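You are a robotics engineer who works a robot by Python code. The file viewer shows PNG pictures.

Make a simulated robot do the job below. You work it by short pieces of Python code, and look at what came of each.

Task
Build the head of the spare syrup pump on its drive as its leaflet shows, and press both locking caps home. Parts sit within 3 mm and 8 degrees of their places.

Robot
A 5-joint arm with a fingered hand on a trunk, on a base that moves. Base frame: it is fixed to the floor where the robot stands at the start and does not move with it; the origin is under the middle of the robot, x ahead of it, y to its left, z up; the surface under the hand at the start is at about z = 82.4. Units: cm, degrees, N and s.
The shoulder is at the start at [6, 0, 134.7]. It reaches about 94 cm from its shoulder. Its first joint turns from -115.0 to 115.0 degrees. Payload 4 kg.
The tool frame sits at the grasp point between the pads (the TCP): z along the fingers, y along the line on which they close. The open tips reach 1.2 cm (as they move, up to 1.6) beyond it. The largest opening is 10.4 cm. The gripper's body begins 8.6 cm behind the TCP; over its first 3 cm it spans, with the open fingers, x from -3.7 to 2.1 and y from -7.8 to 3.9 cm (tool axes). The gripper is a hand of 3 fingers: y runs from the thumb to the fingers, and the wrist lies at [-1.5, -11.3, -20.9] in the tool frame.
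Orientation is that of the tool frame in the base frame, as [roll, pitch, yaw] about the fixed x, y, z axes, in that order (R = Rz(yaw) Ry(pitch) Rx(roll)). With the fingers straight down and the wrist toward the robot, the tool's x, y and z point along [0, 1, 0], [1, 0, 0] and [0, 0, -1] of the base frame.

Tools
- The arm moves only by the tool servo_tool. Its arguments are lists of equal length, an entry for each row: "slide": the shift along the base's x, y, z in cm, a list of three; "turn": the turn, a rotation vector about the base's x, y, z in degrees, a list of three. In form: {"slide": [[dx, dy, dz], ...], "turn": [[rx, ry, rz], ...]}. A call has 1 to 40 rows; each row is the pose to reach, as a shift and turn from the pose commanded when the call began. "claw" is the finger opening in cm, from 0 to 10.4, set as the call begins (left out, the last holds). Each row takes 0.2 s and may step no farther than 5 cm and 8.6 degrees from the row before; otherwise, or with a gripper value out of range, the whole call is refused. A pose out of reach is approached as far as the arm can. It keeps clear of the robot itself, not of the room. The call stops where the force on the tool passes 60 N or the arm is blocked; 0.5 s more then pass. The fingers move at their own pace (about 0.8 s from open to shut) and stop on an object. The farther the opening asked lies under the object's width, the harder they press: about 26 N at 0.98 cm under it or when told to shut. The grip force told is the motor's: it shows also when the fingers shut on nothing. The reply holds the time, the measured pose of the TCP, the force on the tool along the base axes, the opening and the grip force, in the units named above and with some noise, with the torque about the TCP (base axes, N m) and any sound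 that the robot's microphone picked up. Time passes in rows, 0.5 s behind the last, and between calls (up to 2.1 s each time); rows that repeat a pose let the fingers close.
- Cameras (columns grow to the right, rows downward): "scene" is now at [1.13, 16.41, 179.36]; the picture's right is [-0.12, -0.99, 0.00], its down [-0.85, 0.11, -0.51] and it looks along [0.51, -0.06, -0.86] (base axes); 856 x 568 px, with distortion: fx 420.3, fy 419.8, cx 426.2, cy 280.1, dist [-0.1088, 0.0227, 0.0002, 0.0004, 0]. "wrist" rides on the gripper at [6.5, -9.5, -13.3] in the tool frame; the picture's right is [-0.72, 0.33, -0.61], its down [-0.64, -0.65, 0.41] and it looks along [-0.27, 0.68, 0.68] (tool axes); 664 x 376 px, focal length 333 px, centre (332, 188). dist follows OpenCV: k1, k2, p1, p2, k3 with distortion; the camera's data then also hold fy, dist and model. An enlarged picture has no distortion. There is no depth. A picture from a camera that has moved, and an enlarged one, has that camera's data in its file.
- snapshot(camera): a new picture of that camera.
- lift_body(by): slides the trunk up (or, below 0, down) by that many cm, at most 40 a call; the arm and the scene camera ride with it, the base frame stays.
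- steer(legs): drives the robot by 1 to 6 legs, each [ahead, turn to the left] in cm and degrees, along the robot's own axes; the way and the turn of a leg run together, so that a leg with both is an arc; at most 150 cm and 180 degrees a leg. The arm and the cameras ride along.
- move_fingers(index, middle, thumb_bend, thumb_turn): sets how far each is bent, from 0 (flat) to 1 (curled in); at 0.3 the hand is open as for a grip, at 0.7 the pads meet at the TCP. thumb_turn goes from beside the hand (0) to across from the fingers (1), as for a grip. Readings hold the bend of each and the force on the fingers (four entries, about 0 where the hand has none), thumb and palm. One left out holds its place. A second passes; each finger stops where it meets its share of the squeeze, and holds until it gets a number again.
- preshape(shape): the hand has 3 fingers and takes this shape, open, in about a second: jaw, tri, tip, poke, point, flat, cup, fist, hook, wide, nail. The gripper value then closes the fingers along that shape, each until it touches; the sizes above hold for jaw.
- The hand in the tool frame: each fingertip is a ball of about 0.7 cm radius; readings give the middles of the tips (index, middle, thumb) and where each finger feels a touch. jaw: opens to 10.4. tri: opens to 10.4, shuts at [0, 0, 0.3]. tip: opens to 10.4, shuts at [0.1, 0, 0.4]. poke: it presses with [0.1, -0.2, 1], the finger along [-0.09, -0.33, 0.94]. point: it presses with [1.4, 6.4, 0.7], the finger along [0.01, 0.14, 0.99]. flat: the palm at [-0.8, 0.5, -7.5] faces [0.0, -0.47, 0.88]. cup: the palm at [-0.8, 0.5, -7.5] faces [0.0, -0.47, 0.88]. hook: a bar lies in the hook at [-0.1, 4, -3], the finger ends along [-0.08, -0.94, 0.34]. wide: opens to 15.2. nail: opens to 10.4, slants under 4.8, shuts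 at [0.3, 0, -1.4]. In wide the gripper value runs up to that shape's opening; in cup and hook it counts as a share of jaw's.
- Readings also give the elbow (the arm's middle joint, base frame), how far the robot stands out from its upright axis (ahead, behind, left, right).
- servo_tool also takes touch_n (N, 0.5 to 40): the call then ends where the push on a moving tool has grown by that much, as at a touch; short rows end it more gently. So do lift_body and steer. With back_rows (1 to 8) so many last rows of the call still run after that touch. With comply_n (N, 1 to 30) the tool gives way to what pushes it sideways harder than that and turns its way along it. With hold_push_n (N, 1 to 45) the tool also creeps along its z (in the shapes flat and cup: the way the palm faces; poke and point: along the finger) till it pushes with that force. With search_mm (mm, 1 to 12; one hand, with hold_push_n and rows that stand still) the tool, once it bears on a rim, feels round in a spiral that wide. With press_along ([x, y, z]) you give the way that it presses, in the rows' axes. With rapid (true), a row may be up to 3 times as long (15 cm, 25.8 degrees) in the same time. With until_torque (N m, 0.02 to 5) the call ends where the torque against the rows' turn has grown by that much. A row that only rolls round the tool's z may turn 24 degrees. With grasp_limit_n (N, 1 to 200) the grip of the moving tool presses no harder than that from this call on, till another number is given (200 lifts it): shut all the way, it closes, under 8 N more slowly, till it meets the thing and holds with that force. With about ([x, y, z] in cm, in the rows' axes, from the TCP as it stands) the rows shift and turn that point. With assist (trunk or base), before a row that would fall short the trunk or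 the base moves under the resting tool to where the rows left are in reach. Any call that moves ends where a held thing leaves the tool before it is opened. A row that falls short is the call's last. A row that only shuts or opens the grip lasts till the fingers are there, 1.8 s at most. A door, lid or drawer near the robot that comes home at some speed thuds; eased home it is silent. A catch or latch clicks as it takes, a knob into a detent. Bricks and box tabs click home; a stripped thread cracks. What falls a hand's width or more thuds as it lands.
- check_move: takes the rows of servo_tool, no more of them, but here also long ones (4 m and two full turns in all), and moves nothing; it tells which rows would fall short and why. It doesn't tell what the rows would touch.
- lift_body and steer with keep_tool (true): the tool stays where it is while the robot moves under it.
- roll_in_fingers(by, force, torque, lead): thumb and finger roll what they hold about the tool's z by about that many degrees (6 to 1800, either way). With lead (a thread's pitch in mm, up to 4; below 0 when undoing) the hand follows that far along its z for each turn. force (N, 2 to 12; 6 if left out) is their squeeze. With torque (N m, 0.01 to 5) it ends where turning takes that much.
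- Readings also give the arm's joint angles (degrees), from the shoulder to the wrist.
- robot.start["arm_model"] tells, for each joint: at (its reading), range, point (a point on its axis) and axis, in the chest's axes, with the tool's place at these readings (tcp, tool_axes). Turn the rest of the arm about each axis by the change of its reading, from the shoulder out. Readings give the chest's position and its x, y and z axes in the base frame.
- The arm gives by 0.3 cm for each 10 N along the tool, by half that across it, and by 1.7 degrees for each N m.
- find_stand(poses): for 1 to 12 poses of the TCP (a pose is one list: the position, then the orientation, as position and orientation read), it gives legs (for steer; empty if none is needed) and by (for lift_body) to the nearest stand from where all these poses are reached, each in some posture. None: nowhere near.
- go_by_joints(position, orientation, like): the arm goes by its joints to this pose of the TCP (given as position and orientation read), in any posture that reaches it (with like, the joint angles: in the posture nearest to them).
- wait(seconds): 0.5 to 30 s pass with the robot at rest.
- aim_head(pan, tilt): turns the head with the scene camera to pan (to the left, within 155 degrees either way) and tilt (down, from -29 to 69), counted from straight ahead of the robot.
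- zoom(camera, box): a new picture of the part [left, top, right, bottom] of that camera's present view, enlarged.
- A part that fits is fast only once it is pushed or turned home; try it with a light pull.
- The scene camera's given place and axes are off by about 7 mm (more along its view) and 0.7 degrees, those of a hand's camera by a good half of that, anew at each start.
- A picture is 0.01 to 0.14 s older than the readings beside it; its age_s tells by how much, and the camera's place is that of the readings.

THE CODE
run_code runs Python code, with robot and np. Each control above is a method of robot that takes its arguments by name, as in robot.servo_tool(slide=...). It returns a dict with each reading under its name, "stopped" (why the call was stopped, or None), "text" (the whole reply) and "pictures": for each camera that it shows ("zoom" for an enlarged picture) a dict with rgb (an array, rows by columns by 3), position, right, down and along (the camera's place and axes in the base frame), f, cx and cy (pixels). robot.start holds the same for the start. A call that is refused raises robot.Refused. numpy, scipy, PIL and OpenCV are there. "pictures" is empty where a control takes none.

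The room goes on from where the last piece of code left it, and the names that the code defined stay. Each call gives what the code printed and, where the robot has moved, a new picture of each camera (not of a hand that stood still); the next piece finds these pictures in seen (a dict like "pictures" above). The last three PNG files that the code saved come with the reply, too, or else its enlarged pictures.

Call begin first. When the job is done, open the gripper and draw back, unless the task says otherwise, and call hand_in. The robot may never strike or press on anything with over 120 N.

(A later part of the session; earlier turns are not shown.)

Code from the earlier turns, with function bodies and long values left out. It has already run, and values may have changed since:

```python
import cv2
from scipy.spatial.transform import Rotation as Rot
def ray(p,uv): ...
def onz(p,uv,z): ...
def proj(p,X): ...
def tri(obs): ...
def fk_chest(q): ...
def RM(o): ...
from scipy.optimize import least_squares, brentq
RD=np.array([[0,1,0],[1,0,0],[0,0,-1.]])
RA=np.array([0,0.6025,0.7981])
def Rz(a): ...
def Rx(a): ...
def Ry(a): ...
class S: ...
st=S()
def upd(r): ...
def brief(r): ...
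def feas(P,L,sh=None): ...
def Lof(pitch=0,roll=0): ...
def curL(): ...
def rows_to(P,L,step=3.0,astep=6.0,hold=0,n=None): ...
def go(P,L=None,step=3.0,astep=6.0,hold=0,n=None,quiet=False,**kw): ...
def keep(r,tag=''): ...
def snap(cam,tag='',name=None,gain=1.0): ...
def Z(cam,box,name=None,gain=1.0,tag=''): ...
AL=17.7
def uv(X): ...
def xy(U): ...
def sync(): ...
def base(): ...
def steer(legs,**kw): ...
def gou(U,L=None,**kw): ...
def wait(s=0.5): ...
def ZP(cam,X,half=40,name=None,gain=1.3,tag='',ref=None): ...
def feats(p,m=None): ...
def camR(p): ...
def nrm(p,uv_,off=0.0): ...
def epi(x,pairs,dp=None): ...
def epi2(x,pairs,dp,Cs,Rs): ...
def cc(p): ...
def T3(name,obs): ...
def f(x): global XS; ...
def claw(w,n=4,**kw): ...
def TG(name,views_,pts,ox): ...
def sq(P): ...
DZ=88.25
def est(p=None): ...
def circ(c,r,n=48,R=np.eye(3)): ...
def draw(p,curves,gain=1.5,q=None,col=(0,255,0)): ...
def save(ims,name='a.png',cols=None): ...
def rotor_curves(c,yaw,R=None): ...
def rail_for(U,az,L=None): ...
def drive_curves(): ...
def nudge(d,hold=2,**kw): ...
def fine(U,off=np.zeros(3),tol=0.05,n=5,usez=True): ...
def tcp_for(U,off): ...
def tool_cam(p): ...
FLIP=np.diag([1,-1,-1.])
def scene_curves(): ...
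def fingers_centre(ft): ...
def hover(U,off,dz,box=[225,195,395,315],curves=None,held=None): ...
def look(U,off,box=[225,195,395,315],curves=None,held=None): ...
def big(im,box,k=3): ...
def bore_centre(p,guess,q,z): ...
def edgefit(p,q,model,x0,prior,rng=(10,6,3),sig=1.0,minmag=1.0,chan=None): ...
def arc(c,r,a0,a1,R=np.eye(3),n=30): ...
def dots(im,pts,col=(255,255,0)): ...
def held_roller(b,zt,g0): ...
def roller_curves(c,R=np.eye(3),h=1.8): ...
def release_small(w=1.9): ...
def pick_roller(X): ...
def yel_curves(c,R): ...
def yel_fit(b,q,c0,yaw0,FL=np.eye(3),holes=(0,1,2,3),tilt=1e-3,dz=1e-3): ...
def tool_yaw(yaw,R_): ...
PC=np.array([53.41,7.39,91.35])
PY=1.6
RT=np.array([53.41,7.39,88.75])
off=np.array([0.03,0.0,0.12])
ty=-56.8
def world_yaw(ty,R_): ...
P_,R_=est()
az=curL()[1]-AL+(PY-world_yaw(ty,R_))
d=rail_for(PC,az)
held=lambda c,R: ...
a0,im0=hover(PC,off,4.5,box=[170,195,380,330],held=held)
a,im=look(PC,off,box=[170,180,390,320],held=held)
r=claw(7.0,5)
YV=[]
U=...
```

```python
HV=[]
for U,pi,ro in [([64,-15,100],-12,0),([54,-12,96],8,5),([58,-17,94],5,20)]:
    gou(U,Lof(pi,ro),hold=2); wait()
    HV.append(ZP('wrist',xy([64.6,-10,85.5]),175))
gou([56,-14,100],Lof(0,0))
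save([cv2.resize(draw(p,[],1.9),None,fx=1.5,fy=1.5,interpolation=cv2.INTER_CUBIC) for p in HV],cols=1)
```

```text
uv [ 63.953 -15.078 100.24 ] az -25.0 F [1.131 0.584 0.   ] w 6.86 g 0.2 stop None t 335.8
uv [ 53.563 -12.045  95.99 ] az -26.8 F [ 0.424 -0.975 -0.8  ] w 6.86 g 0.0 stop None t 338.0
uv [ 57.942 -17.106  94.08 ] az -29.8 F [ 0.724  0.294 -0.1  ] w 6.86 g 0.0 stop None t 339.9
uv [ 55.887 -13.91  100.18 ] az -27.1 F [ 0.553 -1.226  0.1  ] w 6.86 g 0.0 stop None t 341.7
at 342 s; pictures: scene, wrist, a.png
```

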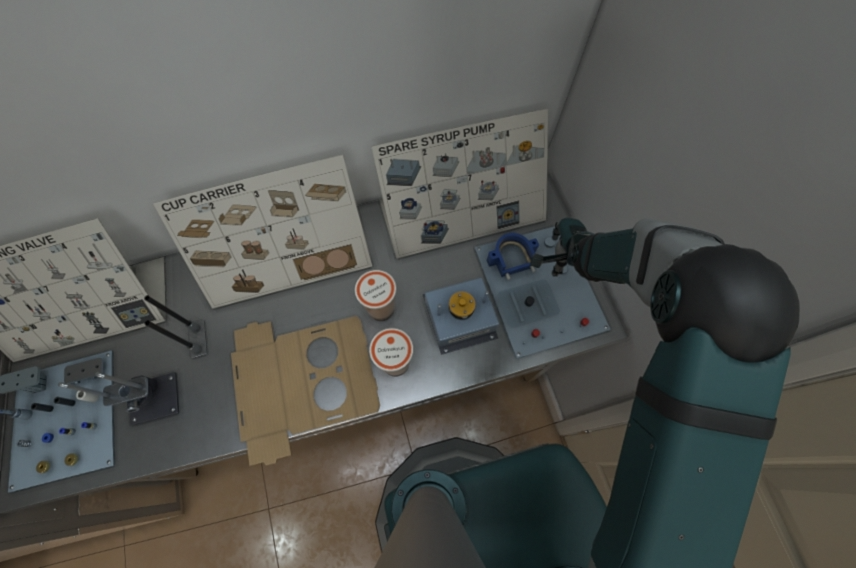

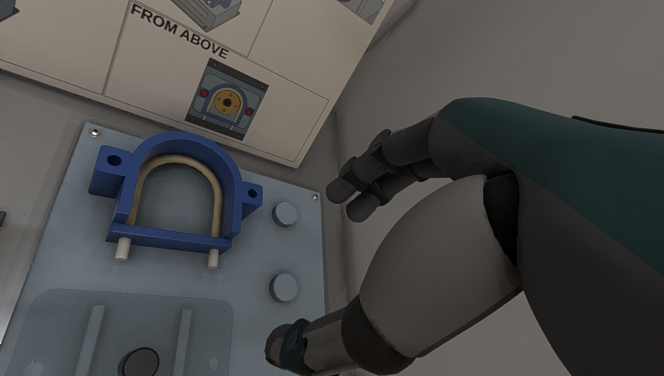

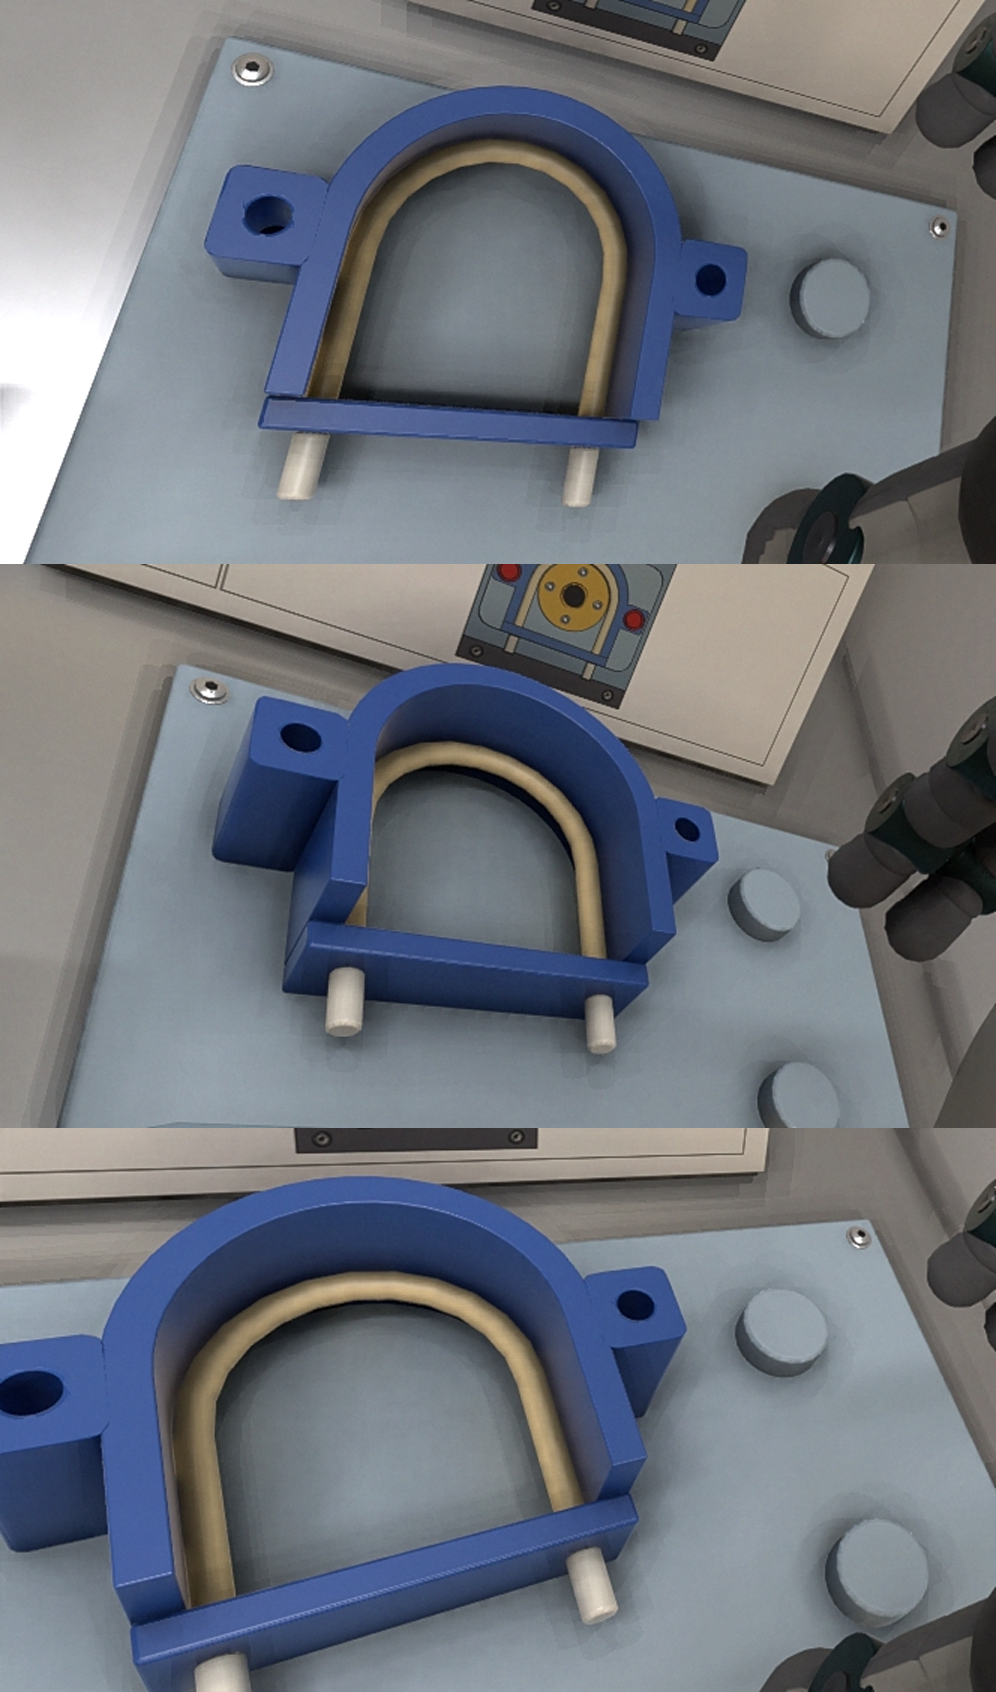

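```python
def TH(name,pts,V=None):
    V=V or HV
    return T3(name,[(p,((q[0]+.5)/1.5-.5,(q[1]-564*i+.5)/1.5-.5)) for i,(p,q) in enumerate(zip(V,pts)) if q is not None])
hL=TH('hL',[(268,215),(301,737),(30,1393)]); hR=TH('hR',[(711,280),(688,828),(636,1305)])
HC=(hL+hR)/2; HY=np.degrees(np.arctan2(*(hL-hR)[1::-1]))-90; print(HC,HY,np.linalg.norm(hL-hR))
def loc(X): return (np.array(X)-HC)@Rz(HY)
for n,p in dict(wallFLo=[(265,391),(331,879),(116,1586)],wallFLi=[(303,394),(365,882),(173,1576)],wallFRo=[(659,419),(676,931),(645,1457)],wallFRi=[(634,417),(652,932),(613,1464)],barFL=[(260,428),(308,947),(135,1658)],barFR=[(635,446),(648,981),(637,1516)],barBotL=[None,(284,991),None],earBot=[(214,271),(213,855),(7,1548)],tubeL=[(294,494),(344,1026),None],tubeR=[(576,502),(602,1045),(601,1612)]).items():
    if sum(q is not None for q in p)>1: print('    ',loc(TH(n,p)))
q=cc(HV[0]); f_=lambda pts,z,i=0:loc(onz(cc(HV[i]),(np.array(pts)-[0,564*i]+.5)/1.5-.5,z))
X=f_([(500,86),(400,115),(620,125),(670,195),(500,112),(620,160)],HC[2]); print(X,np.hypot(X[:,0],X[:,1]))
X=f_([(244,214),(293,217),(270,196)],HC[2])-[0,5.5,0]; print('hole',X)
X=f_([(500,164),(372,250),(603,260)],84.0); print('tube inner',X,np.hypot(X[:,0],X[:,1]))
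print('bar bottom',f_([(284,991)],82.6,1),f_([(284,991)],82.8,1))
print('ear',f_([(232,166),(204,253),(747,248),(740,320)],HC[2]))
```

```text
hL [65.263 -4.655 86.966] [0.04 0.08 0.07]
hR [ 65.78  -15.669  87.068] [0.01 0.05 0.05]
[ 65.522 -10.162  87.017] 2.6857803603178354 11.027195933000375
wallFLo [61.353 -5.802 86.886] [0.04 0.06 0.06]
     [-3.96   4.551 -0.13 ]
wallFLi [61.367 -6.543 86.937] [0.03 0.1  0.07]
     [-3.981  3.809 -0.08 ]
wallFRo [ 61.795 -14.933  87.024] [0.04 0.06 0.02]
     [-3.946 -4.591  0.008]
wallFRi [ 61.801 -14.288  86.792] [0.07 0.06 0.05]
     [-3.91  -3.947 -0.225]
barFL [60.557 -5.861 85.081] [0.08 0.08 0.11]
     [-4.758  4.529 -1.936]
barFR [ 61.057 -14.934  85.256] [0.04 0.07 0.04]
     [-4.683 -4.558 -1.76 ]
earBot [64.215 -3.65  82.665] [0.06 0.03 0.09]
     [-1.     6.566 -4.352]
tubeL [59.029 -7.024 84.103] [0.02 0.02]
     [-6.338  3.438 -2.914]
tubeR [ 59.398 -13.946  84.074] [0.03 0.05 0.06]
     [-6.294 -3.493 -2.943]
[[ 4.386  1.223  0.   ]
 [ 3.01   3.385  0.   ]
 [ 4.037 -2.145  0.   ]
 [ 2.27  -3.926  0.   ]
 [ 3.657  1.071  0.   ]
 [ 3.006 -2.327  0.   ]] [4.554 4.53  4.571 4.535 3.811 3.802]
hole [[-0.105  0.471  0.   ]
 [-0.004 -0.494  0.   ]
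 [ 0.408  0.083  0.   ]]
tube inner [[ 2.953  0.478 -3.017]
 [-0.095  3.164 -3.017]
 [ 0.588 -3.012 -3.017]] [2.992 3.166 3.069]
bar bottom [-4.757  4.581 -4.417] [-4.86   4.616 -4.217]
ear [[ 0.968  6.494  0.   ]
 [-1.116  6.475  0.   ]
 [ 1.108 -6.502  0.   ]
 [-1.035 -6.582  0.   ]]
at 342 s; pictures: none, as the robot has not moved
```

```python
HC=np.array([65.52,-10.16,87.0]); HY=2.7
def Ltilt(phi,pitch=0):
    R0=Rx(-phi)@Ry(-pitch)@RD; a=R0@RA; e=np.degrees(np.arctan2(a[1],a[0])); return Rz(-e)@R0,-e
def hous_curves(c,R):
    P=lambda pts: c+np.array(pts,float)@R.T
    return [arc(c,4.55,-90,90,R),arc(c,3.8,-90,90,R),P([[0,4.55,0],[-3.96,4.55,0],[-3.96,3.8,0],[0,3.8,0]]),P([[0,-4.55,0],[-3.96,-4.55,0],[-3.96,-3.8,0],[0,-3.8,0]]),
            circ(c+R@[0,5.5,0],0.47,R=R),circ(c+R@[0,-5.5,0],0.47,R=R),P([[-4,4.55,-1.85],[-4.75,4.55,-1.85],[-4.75,-4.55,-1.85],[-4,-4.55,-1.85]]),
            P([[1.05,4.5,0],[1.05,6.53,0],[-1.05,6.53,0],[-1.05,4.55,0]]),P([[1.05,6.53,-4.38],[-1.05,6.53,-4.38],[-1.05,4.55,-4.38]])]
gou([57,2,103],claw=10.4)
steer([[14.5,0]])
hoff=np.array([0,0,0.37])
GP=HC+Rz(HY)@np.array([-0.12,0,-2.5])
def f(phi):
    L,e=Ltilt(phi); return feas(xy(GP),L)[1]-AL+e-HY
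phi=brentq(f,0,20); LH=Ltilt(phi)[0]; print(phi)
st_L=st.L; st.L=LH; T=tcp_for(GP,hoff); st.L=st_L
gou(T+[0,0,12],LH)
gou(T+[0,0,4.5],step=1.5,hold=2); wait(); P_,R_=est(); print(P_-T,R_,st.r['fingertips'])
a=Z('wrist',[100,120,500,376]); b=ZP('scene',xy(HC),70)
save([draw(p,hous_curves(HC,Rz(HY)),1.8) for p in (a,b)])
```

```text
uv [ 56.783   2.253 102.89 ] az -12.0 F [-0.065  0.126  0.   ] w 10.25 g 0.0 stop None t 343.5
t 345.5 P [58.09, 5.16, 102.89] O [180.0, -0.1, 95.4] F [0.5, -0.7, 0.4] T [0.01, 0.03, 0.01] w 10.25 g 0.0 stop None
base uv [  0.711   3.741 134.54 ] head -89.74 TCP uv [ 56.909 -12.746 102.89 ] az -12.08 [-0.09, 3.94, -72.0] [28.6, 28.6, 63.4, 32.6]
7.860227526924091
uv [65.551 -9.909 96.93 ] az -7.3 F [-0.095  0.03   0.1  ] w 10.25 g 0.1 stop None t 346.8
uv [ 65.495 -10.048  89.6  ] az -7.4 F [ 0.324 -0.628 -0.5  ] w 10.25 g 0.1 stop None t 348.2
[0.105 0.084 4.709] [[-0.049  0.999  0.007]
 [ 0.989  0.05  -0.138]
 [-0.138  0.    -0.99 ]] [[0.8, 5.85, 0.32], [-0.96, 5.93, 0.44], [0.02, -5.94, 0.24]]
at 349 s; pictures: scene, wrist, a.png
```

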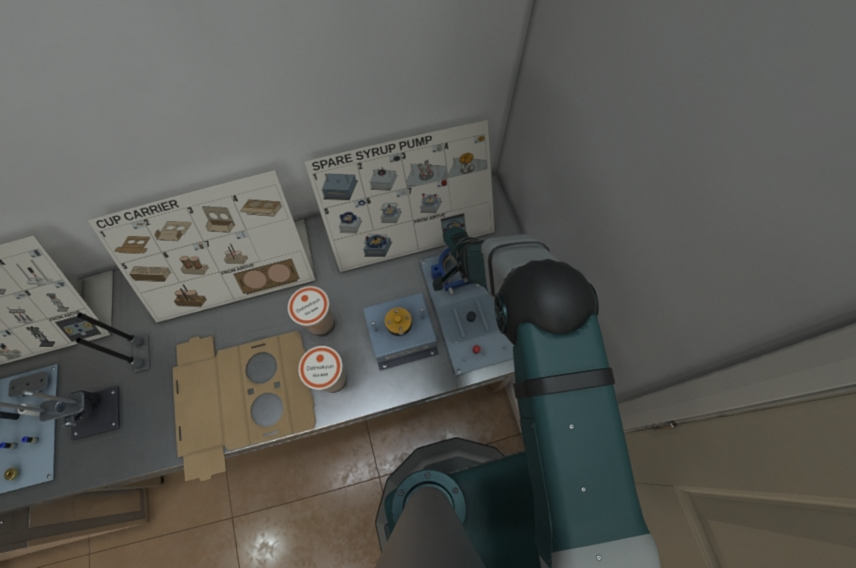

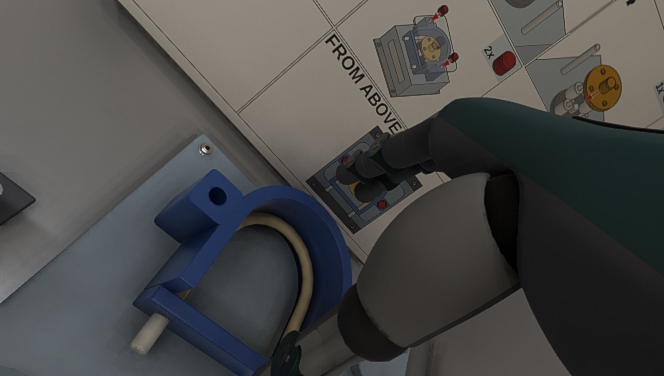

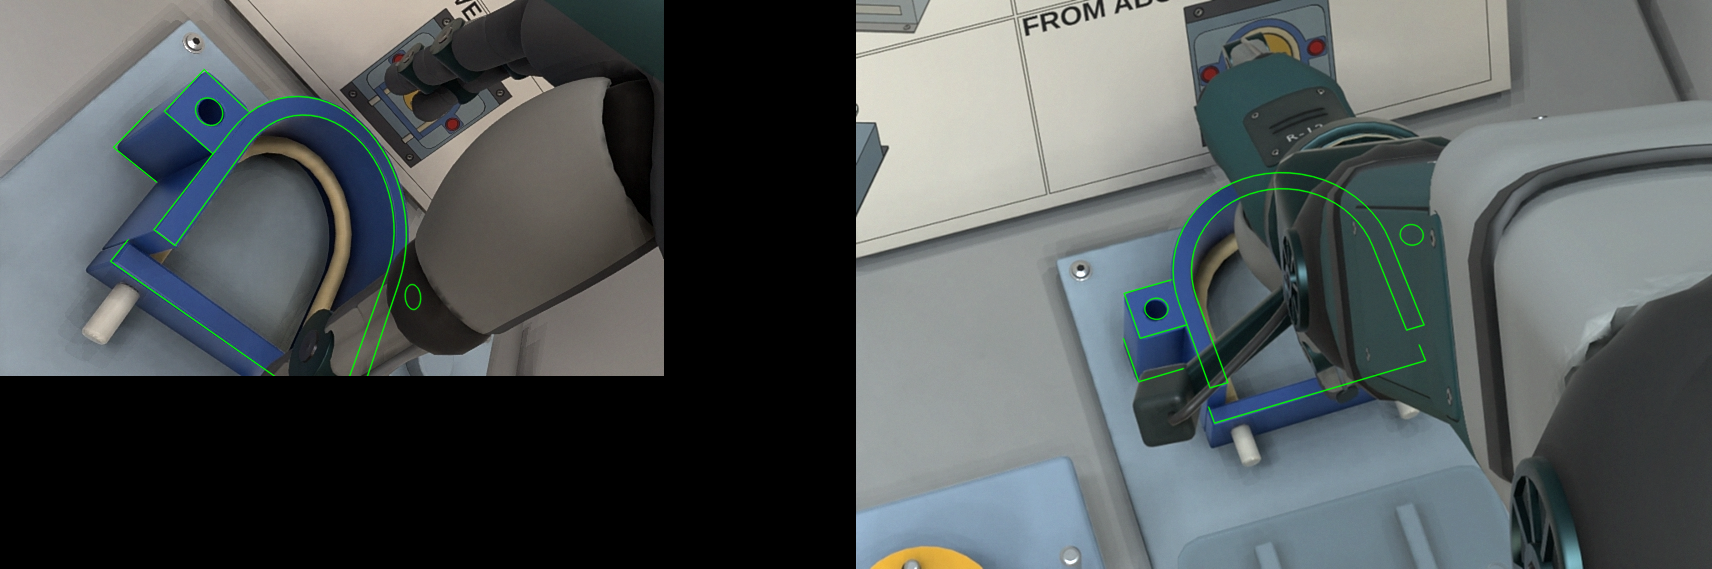

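```python
nudge([-0.08,-0.07,-0.15])
r=nudge([0,0,-4.55],step=0.5,touch_n=3); brief(r); wait(); P_,R_=est(); print(P_-T,st.r['finger forces'],st.r['mean force'])
a=Z('wrist',[130,100,530,376])
save([draw(a,hous_curves(HC,Rz(HY)),2.0),draw(a,[],2.0)])
```

```text
t 352.3 P [65.26, 10.29, 84.8] O [179.9, 8.0, 110.5] F [0.6, 0.1, -0.3] T [0.0, 0.0, -0.02] w 10.18 g 0.1 stop None
[-0.091 -0.031 -0.029] [0.1, 0.0, 0.0, 0.1, 0.0, 0.0] [-0.03, -0.15, 0.2]
at 353 s; pictures: scene, wrist, a.png
```

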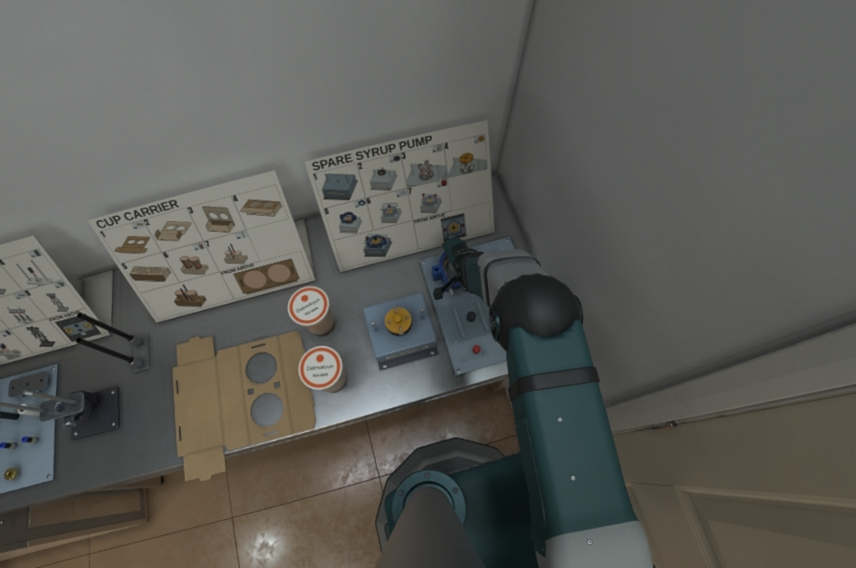

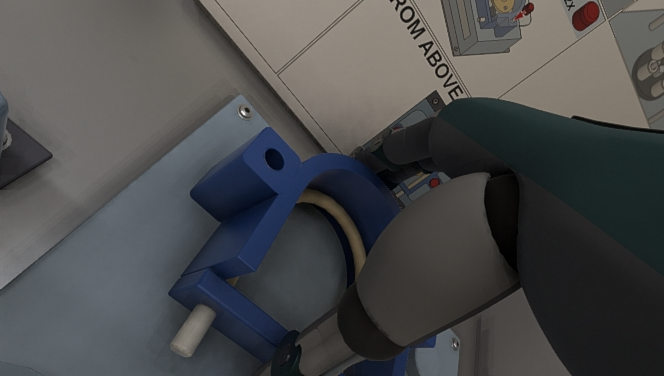

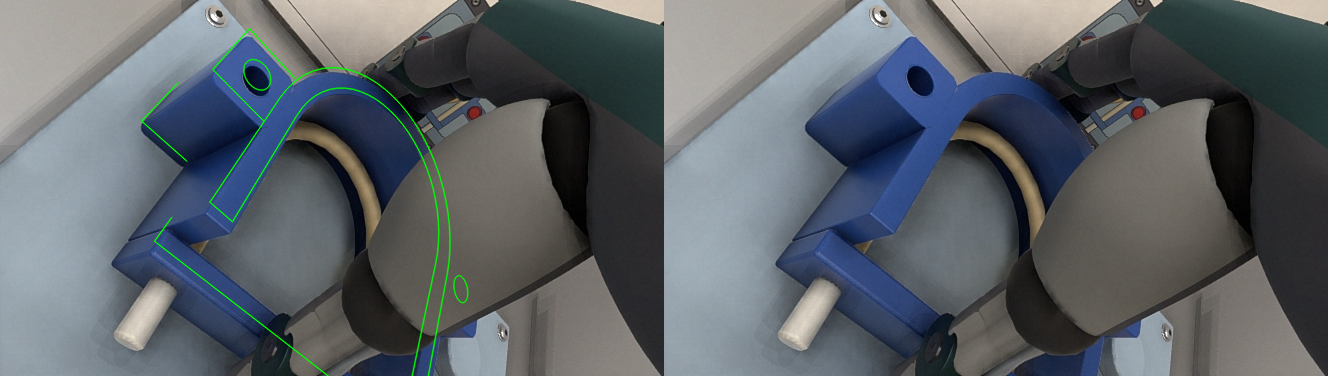

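```python
def line(a,b,n=20): return np.linspace(np.array(a,float),np.array(b,float),n)
HE=[arc([0,0,0],4.55,15,75),arc([0,0,0],3.8,15,90),line([-0.2,3.8,0],[-3.8,3.8,0]),line([-1.3,4.55,0],[-3.8,4.55,0]),line([-3.97,4.45,0],[-3.97,3.9,0],8),
    arc([0,5.5,0],0.47,0,360),line([1.05,4.8,0],[1.05,6.2,0]),line([0.75,6.53,0],[-0.75,6.53,0]),line([-1.05,6.2,0],[-1.05,4.8,0]),
    line([-1.05,6.2,-4.38],[-1.05,4.8,-4.38]),line([0.75,6.53,-4.38],[-0.75,6.53,-4.38]),line([-4.75,4.3,-1.85],[-4.75,1.5,-1.85]),line([-4,3.3,-1.85],[-4,1.0,-1.85]),line([-1.3,4.55,-4.38],[-4.6,4.55,-4.38]),line([-4.75,2.6,-4.38],[-4.75,0.2,-4.38])]
def hous_fit(b,q,c0,R0,prior=(0.2,0.2,0.2,1.5,1.5,1.5)):
    def pose(x): return c0+R0@x[:3],R0@Rot.from_rotvec(np.radians(x[3:])).as_matrix()
    def model(x):
        c,R=pose(x); return [(c+e@R.T,0) for e in HE]
    x,tg,e=edgefit(b,q,model,np.zeros(6),prior,rng=(9,5,3,2),minmag=0.5,chan=(0.25,0.25,0.5))
    print('hous fit',x,round(e,2),len(tg))
    return pose(x),dots(draw(b,[c for c,_ in model(x)],2.0,q=q),tg)
HB=[140,115,460,365]
gP,gR=P_,R_
b=Z('wrist',HB); print(b['rgb'].shape)
c0=gR.T@(HC-gP); R0=gR.T@Rz(HY)
(c1,R1),im1=hous_fit(b,tool_cam(b),c0,R0)
r=claw(0,3,grasp_limit_n=16); wait(); print(st.r['gripper_width'],st.r['fingertips'],st.r['finger forces'],st.r['touch'],st.r['mean force'])
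b=Z('wrist',HB); (c2,R2),im2=hous_fit(b,tool_cam(b),c1,R1)
nudge([0,0,1.5],step=0.4); wait(1); print(st.r['gripper_width'],st.r['finger forces'],st.r['mean force'])
b=Z('wrist',HB); (c3,R3),im3=hous_fit(b,tool_cam(b),c1,R1)
save([im1,im2,im3])
```

```text
(376, 664, 3)
hous fit [-0.346 -0.018  0.161 -0.085 -0.007  0.053] 0.5 318
9.04 [[0.96, 5.2, 0.49], [-0.9, 4.81, 0.39], [-0.12, -5.5, 0.32]] [10.3, 6.3, 0.0, 0.1, 16.3, 0.0] [[0.85, 4.29, -2.3], [-0.87, 4.37, 0.37], [-0.01, -4.89, -0.38]] [-0.11, -0.88, 2.67]
hous fit [-0.012 -0.056 -0.06  -0.031  0.061  0.404] 0.5 318
9.05 [10.5, 6.3, 0.0, 0.0, 15.7, 0.0] [-0.06, -0.01, -1.23]
hous fit [-0.022 -0.008 -0.088 -0.084 -0.186 -0.131] 0.51 317
at 357 s; pictures: scene, wrist, a.png
```

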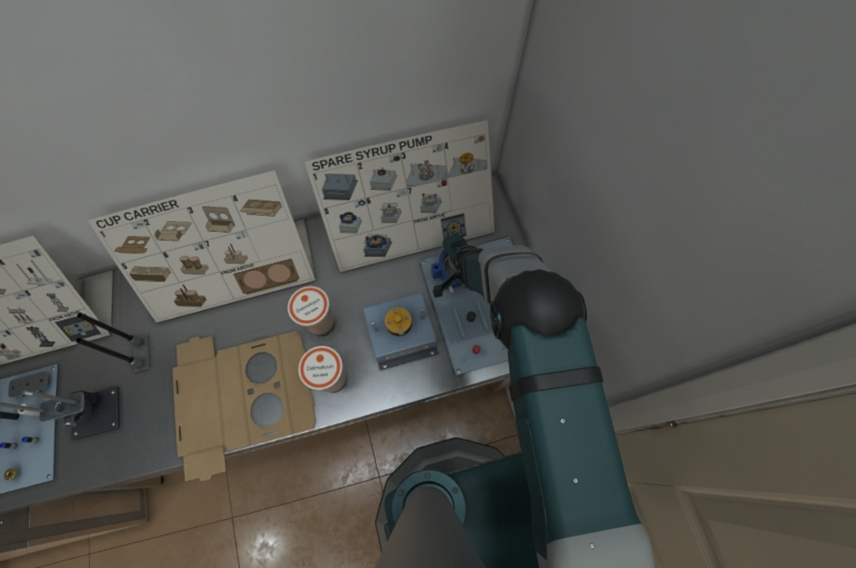

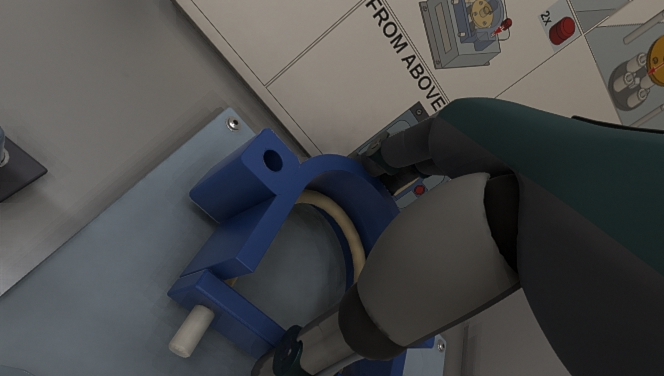

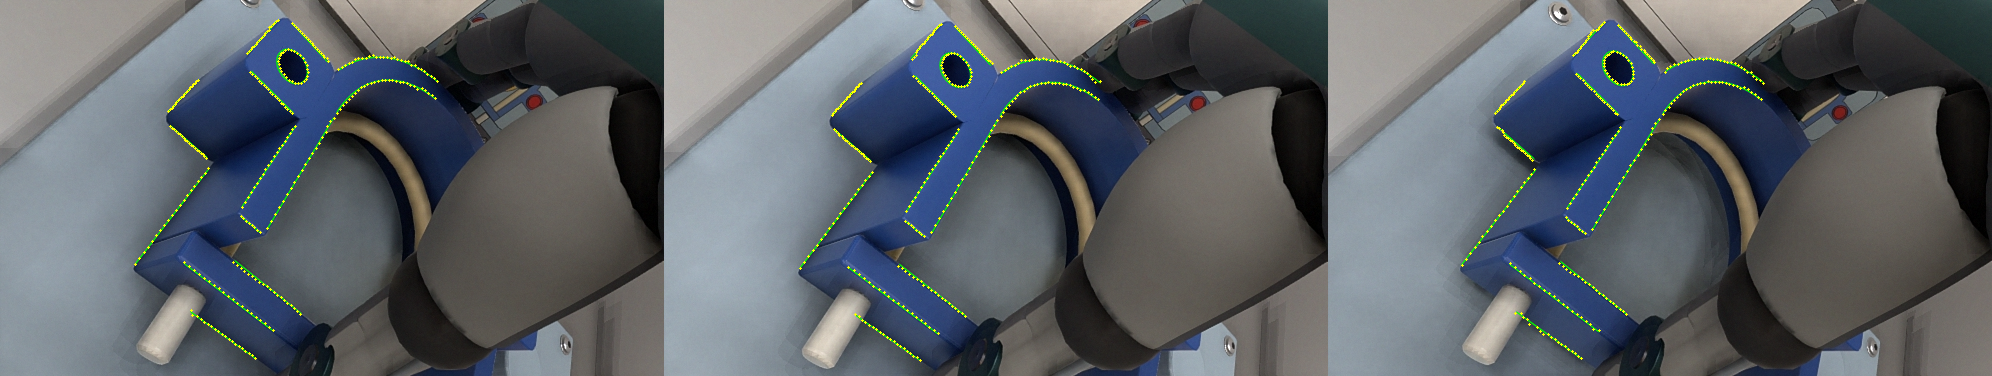

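```python
hc_t,hR_t=c3,R3; print(hc_t)
PL=np.array([53.28,12.85,93.92]);PR=np.array([53.53,1.86,93.92]); DC=(PL+PR)/2; DY=1.3
def held_pose():
    P_,R_=est(); c=P_+R_@hc_t; R=R_@hR_t; return c,R,np.degrees(Rot.from_matrix(R@Rz(-DY)).as_rotvec())
c,R,e=held_pose(); print(c,e)
az=curL()[1]-AL-e[2]
nudge([0,0,4],step=1.0,hold=0); U=uv(st.cP); gou([U[0]-3,U[1],100.5],step=2)
T=DC-(Rz(az)@st.L)@hc_t; d=rail_for(T,az); print(az,d,T)
gou([T[0],T[1]+d,100.5],step=2,hold=1)
steer([[d,0]]); wait()
b=Z('wrist',HB); (hc_t,hR_t),im3=hous_fit(b,tool_cam(b),c1,R1)
c,R,e=held_pose(); print(c,e,st.r['finger forces'])
```

```text
[-0.359 -0.157 -2.207]
[ 65.238 -10.088  88.289] [-0.081 -0.225  1.319]
uv [ 62.434 -10.3   100.32 ] az -8.0 F [ 0.13  -0.251 -1.4  ] w 9.05 g 15.7 stop None t 360.2
-8.826631249184633 -17.202782285352537 [53.56   7.413 91.685]
uv [ 53.524  -9.702 100.42 ] az -8.7 F [ 0.857 -0.274 -1.3  ] w 9.05 g 16.3 stop None t 361.5
t 363.3 P [48.77, 23.27, 100.4] O [-179.9, 7.8, 108.9] F [0.7, 0.8, -1.0] T [-0.07, 0.0, -0.03] w 9.05 g 16.5 stop None
base uv [  0.863  21.023 134.79 ] head -89.98 TCP uv [ 53.536   7.341 100.4  ] az -9.03 [-5.46, 20.34, -72.3] [28.6, 28.6, 60.1, 32.6]
hous fit [-0.013 -0.064 -0.154  0.473 -0.323  0.413] 0.57 317
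[ 53.347   7.213 102.518] [ 0.616 -0.28   0.241] [9.9, 6.4, 0.0, 0.1, 15.3, 0.1]
at 364 s; pictures: scene, wrist, 547_zoom.png
```

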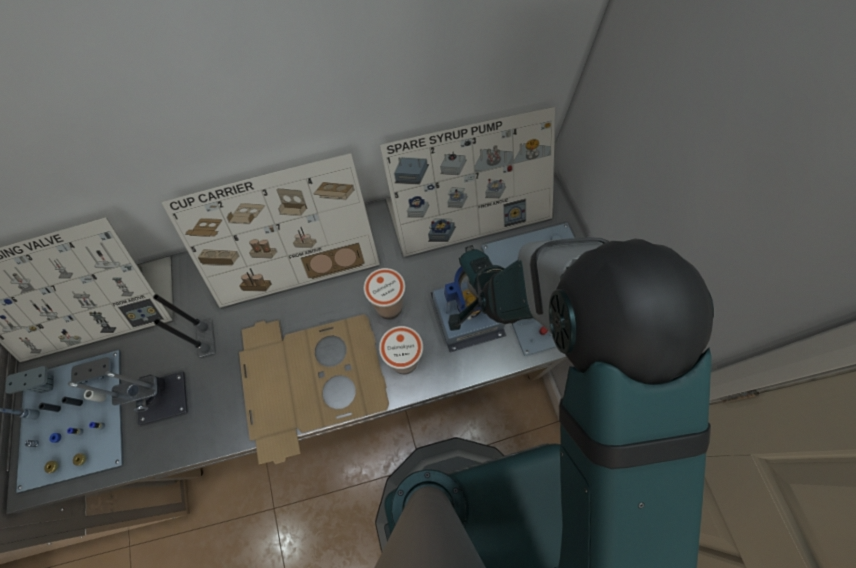

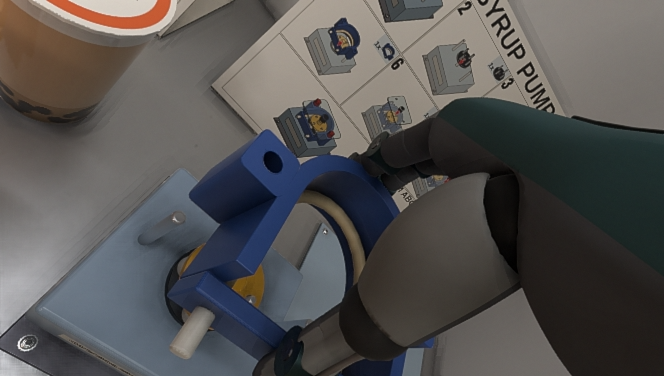

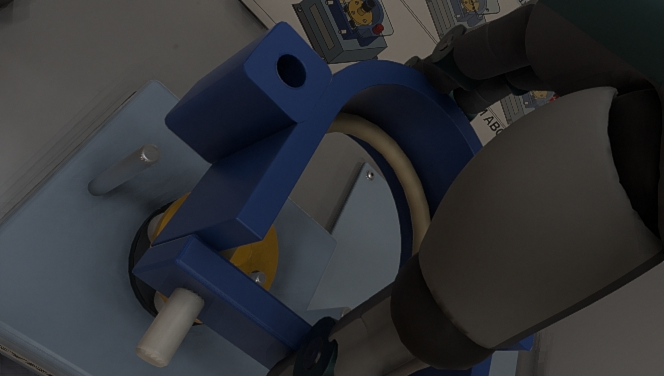

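```python
hc_t=c1+R1@np.array([-0.015,-0.04,-0.1]); hR_t=R1@Rot.from_rotvec(np.radians([0.1,-0.15,0.15])).as_matrix()
def dcurves(): return [circ(PL,0.31),circ(PR,0.31),circ([PL[0],PL[1],DZ],0.4),circ([53.41,7.39,91.05],2.95),circ(RT,2.97)]
def hlook(box=[130,120,400,330]):
    c,R,e=held_pose(); print('centre',c-DC,'rot',e,'L',c+R@[0,5.5,-4.38]-PL,'R',c+R@[0,-5.5,-4.38]-PR)
    a=Z('wrist',box); im=draw(a,dcurves(),2.0); a2=dict(a);a2['rgb']=im
    return a,draw(a2,hous_curves(c,R)+[circ(c+R@[0,5.5,-4.38],0.47,R=R)],1.0,q=cc(a),col=(255,0,255))
T=tcp_for(DC+[0,0,4.38+1.8],hc_t); gou(T,step=1,hold=2,touch_n=3); wait()
a0,im0=hlook()
T=tcp_for(DC+[0,0,4.38+0.5],hc_t); gou(T,step=0.5,hold=2,touch_n=3); wait()
a,im=hlook()
b=ZP('scene',xy(DC+[0,0,1]),50); c,R,e=held_pose()
save([im0,im,draw(a,[],2.0)]); save([draw(b,dcurves()+hous_curves(c,R),1.7)],'b.png')
```

```text
uv [53.64   7.371 97.89 ] az -8.9 F [-0.957  0.62  -2.7  ] w 8.95 g 15.9 stop None t 365.4
centre [-0.001 -0.067  6.166] rot [ 0.327 -0.12   0.037] L [ 0.005 -0.039  1.817] R [ 0.012 -0.046  1.755]
uv [53.584  7.294 96.55 ] az -9.1 F [ 0.411 -0.026 -0.8  ] w 8.95 g 16.1 stop None t 367.1
centre [ 0.077 -0.107  4.857] rot [ 0.26  -0.073 -0.004] L [ 0.083 -0.084  0.502] R [ 0.082 -0.091  0.452]
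at 368 s; pictures: scene, wrist, a.png, b.png
```

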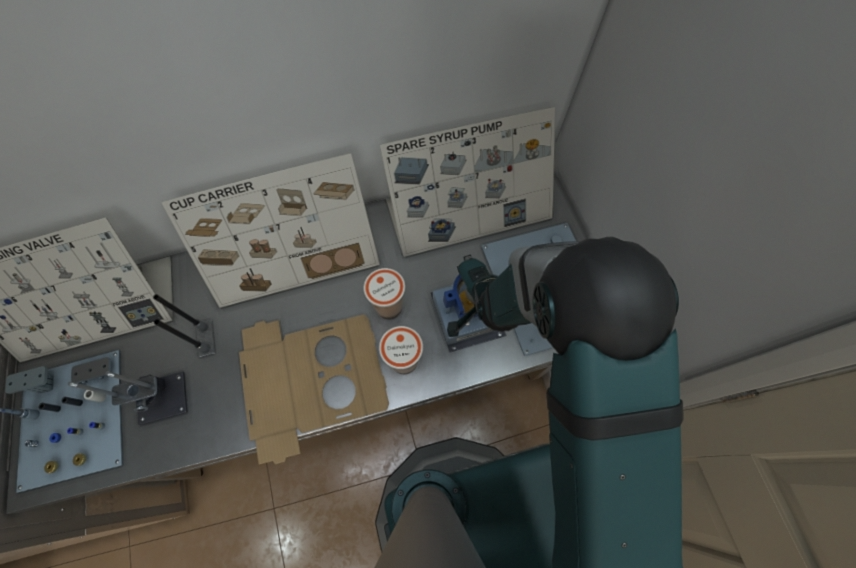

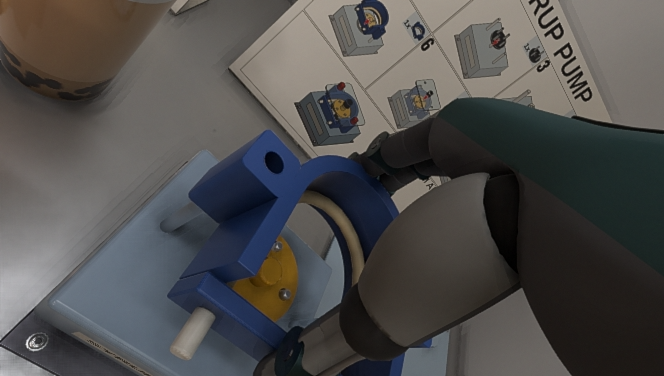

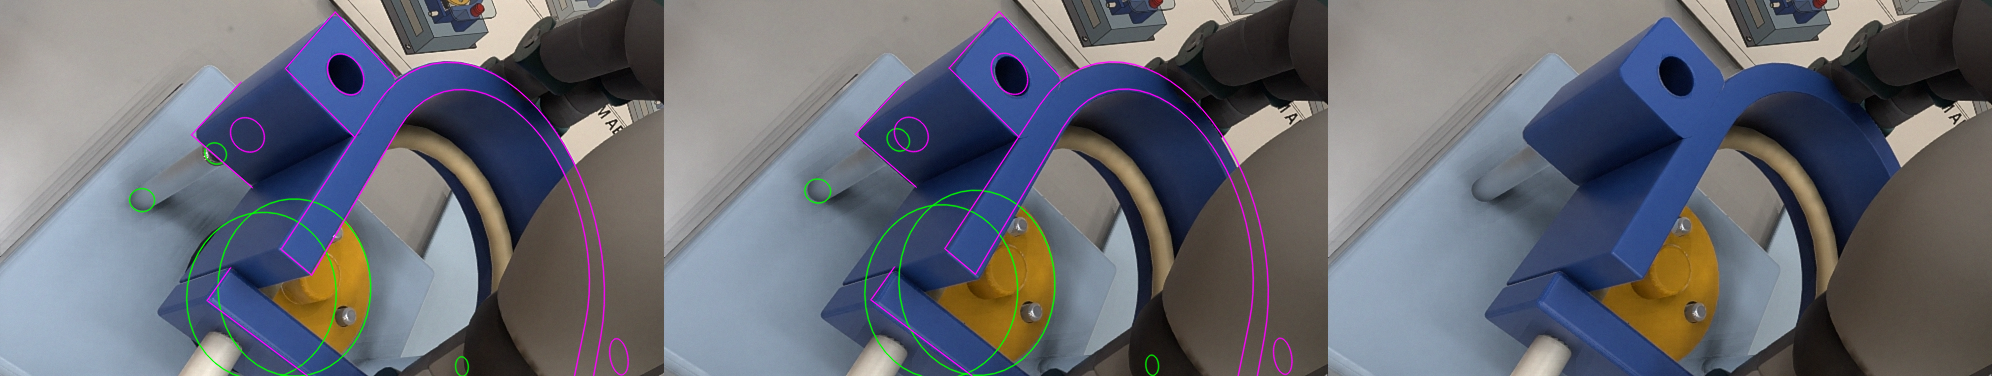

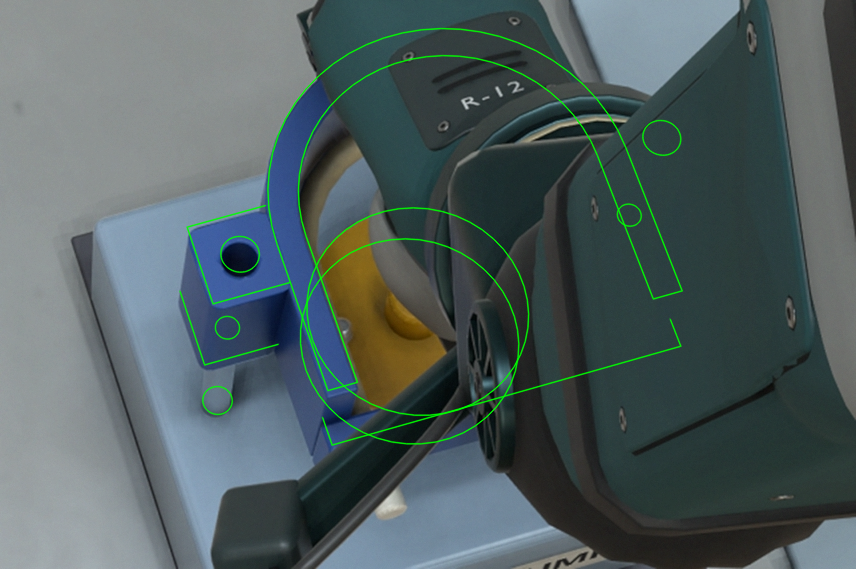

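```python
nudge([-0.02,0.09,0]); wait(1); F0=np.array(st.r['mean force']); print(F0)
r=nudge([0,0,-1.5],step=0.1,hold=0,touch_n=3); brief(r); wait()
a,im=hlook(); print(st.r['mean force'],st.r['finger forces'],st.r['ft_torque'])
save([im,draw(a,[],2.0)])
```

```text
[ 0.04 -0.04 -1.85]
t 371.5 P [48.64, 23.28, 96.04] O [179.9, 7.6, 108.8] F [2.7, -1.7, -1.4] T [0.01, -0.02, 0.03] w 9.13 g 16.1 stop stopped in row 8: the force on the tool changed by as much as was asked; the commanded pose now lies on the row's line, as far along as the tool got
centre [-0.098 -0.009  4.307] rot [ 0.35  -0.213  0.014] L [-0.083  0.021 -0.04 ] R [-0.081  0.015 -0.106]
[2.05, -1.07, -1.1] [9.8, 7.0, 0.0, 0.0, 14.6, 0.1] [-0.02, -0.03, -0.02]
at 372 s; pictures: scene, wrist, a.png
```

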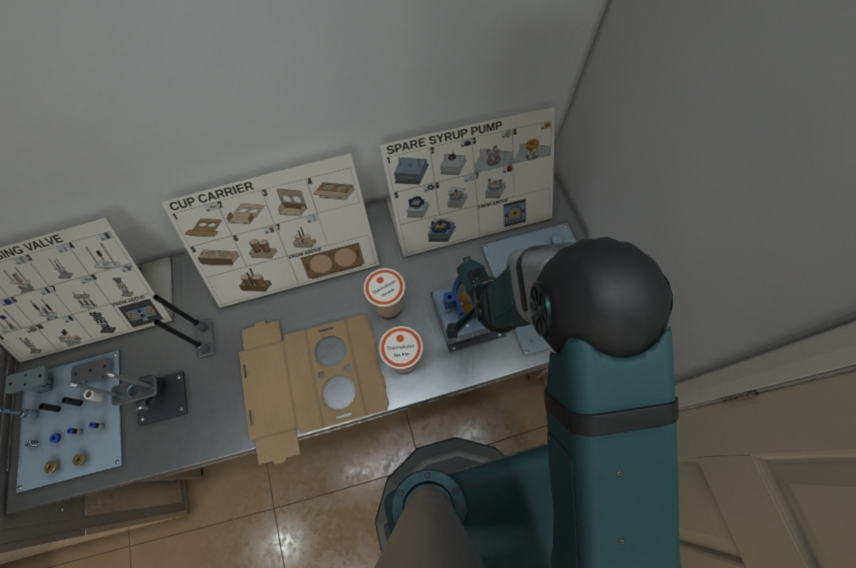

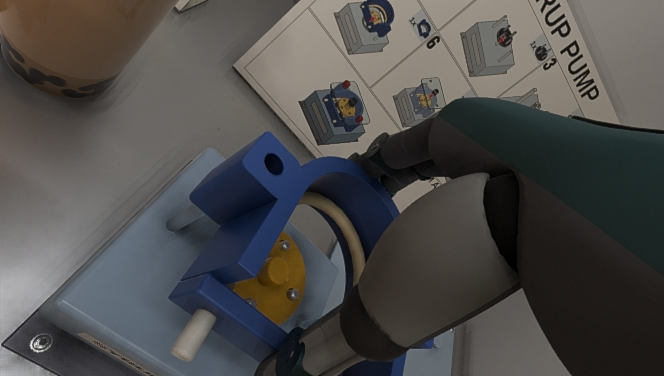

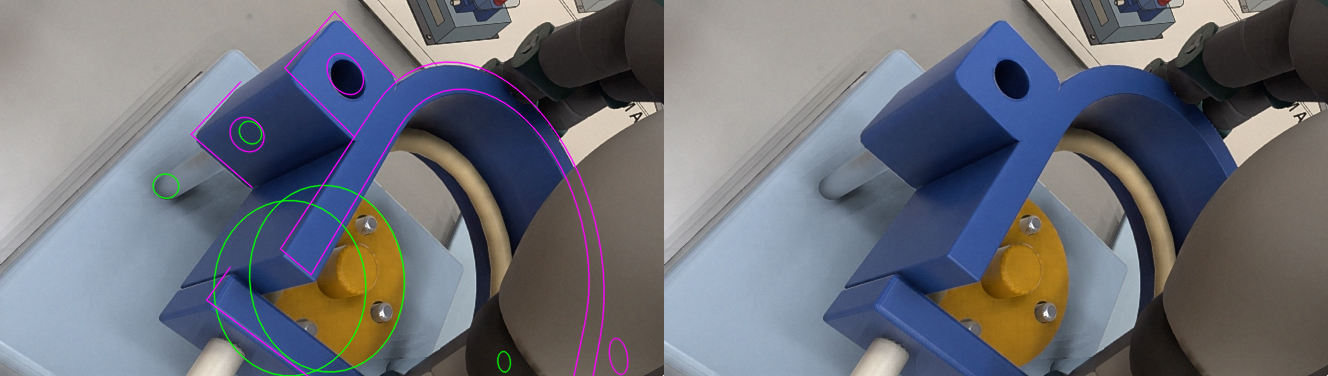

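```python
F0=np.array([0,0,-1.5])
def descend(zgoal,off,F0,dz=0.4,fz=4,k=0.035,n=25,touch=5):
    for i in range(n):
        r=wait(0.5); F=uv(np.array(r['mean force'])-F0); z=(st.P+st.R@off)[2]
        print('z %.2f'%z,'F',F,'T',uv(r['ft_torque']),'w',r['gripper_width'],uv(st.P+st.R@off)[:2])
        if F[2]>fz or z<zgoal: return F
        lat=np.clip(F[:2]*k,-0.1,0.1)*(np.abs(F[:2])>0.5)
        r=nudge(np.r_[lat,-min(dz,z-zgoal+0.05)],step=0.12,hold=0,touch_n=touch)
        if r['stopped']: print('   touch')
descend(95.2,hc_t,F0)
a,im=hlook()
save([im,draw(a,[],2.0)])
```

```text
z 98.26 F [ 0.915 -1.573 -0.14 ] T [-0.025 -0.045  0.04 ] w 9.04 [53.233  7.284]
z 97.84 F [ 1.004 -1.129  0.64 ] T [-0.009 -0.029 -0.06 ] w 9.02 [53.359  7.315]
z 97.37 F [ 0.546 -0.195  0.5  ] T [ 0.035 -0.053 -0.03 ] w 9.18 [53.518  7.282]
z 97.01 F [ 0.472 -0.56  -0.31 ] T [-0.019 -0.026  0.   ] w 9.17 [53.517  7.412]
z 96.65 F [-0.846 -0.087  0.14 ] T [-0.01   0.003  0.   ] w 9.03 [53.509  7.283]
z 96.10 F [-1.215  0.766  0.99 ] T [-0.006 -0.019 -0.06 ] w 9.0 [53.367  7.293]
z 95.78 F [-0.457  0.902  0.41 ] T [-0.003 -0.01  -0.07 ] w 9.0 [53.456  7.275]
z 95.31 F [-1.359  0.444  0.37 ] T [ 0.009  0.06  -0.09 ] w 9.05 [53.589  7.201]
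z 95.17 F [0.826 0.681 0.61 ] T [ 0.019 -0.006 -0.08 ] w 9.07 [53.31   7.311]
centre [-0.051 -0.045  1.334] rot [ 0.121 -0.04   0.299] L [-0.077 -0.033 -3.034] R [-0.02  -0.039 -3.057]
at 385 s; pictures: scene, wrist, a.png
```

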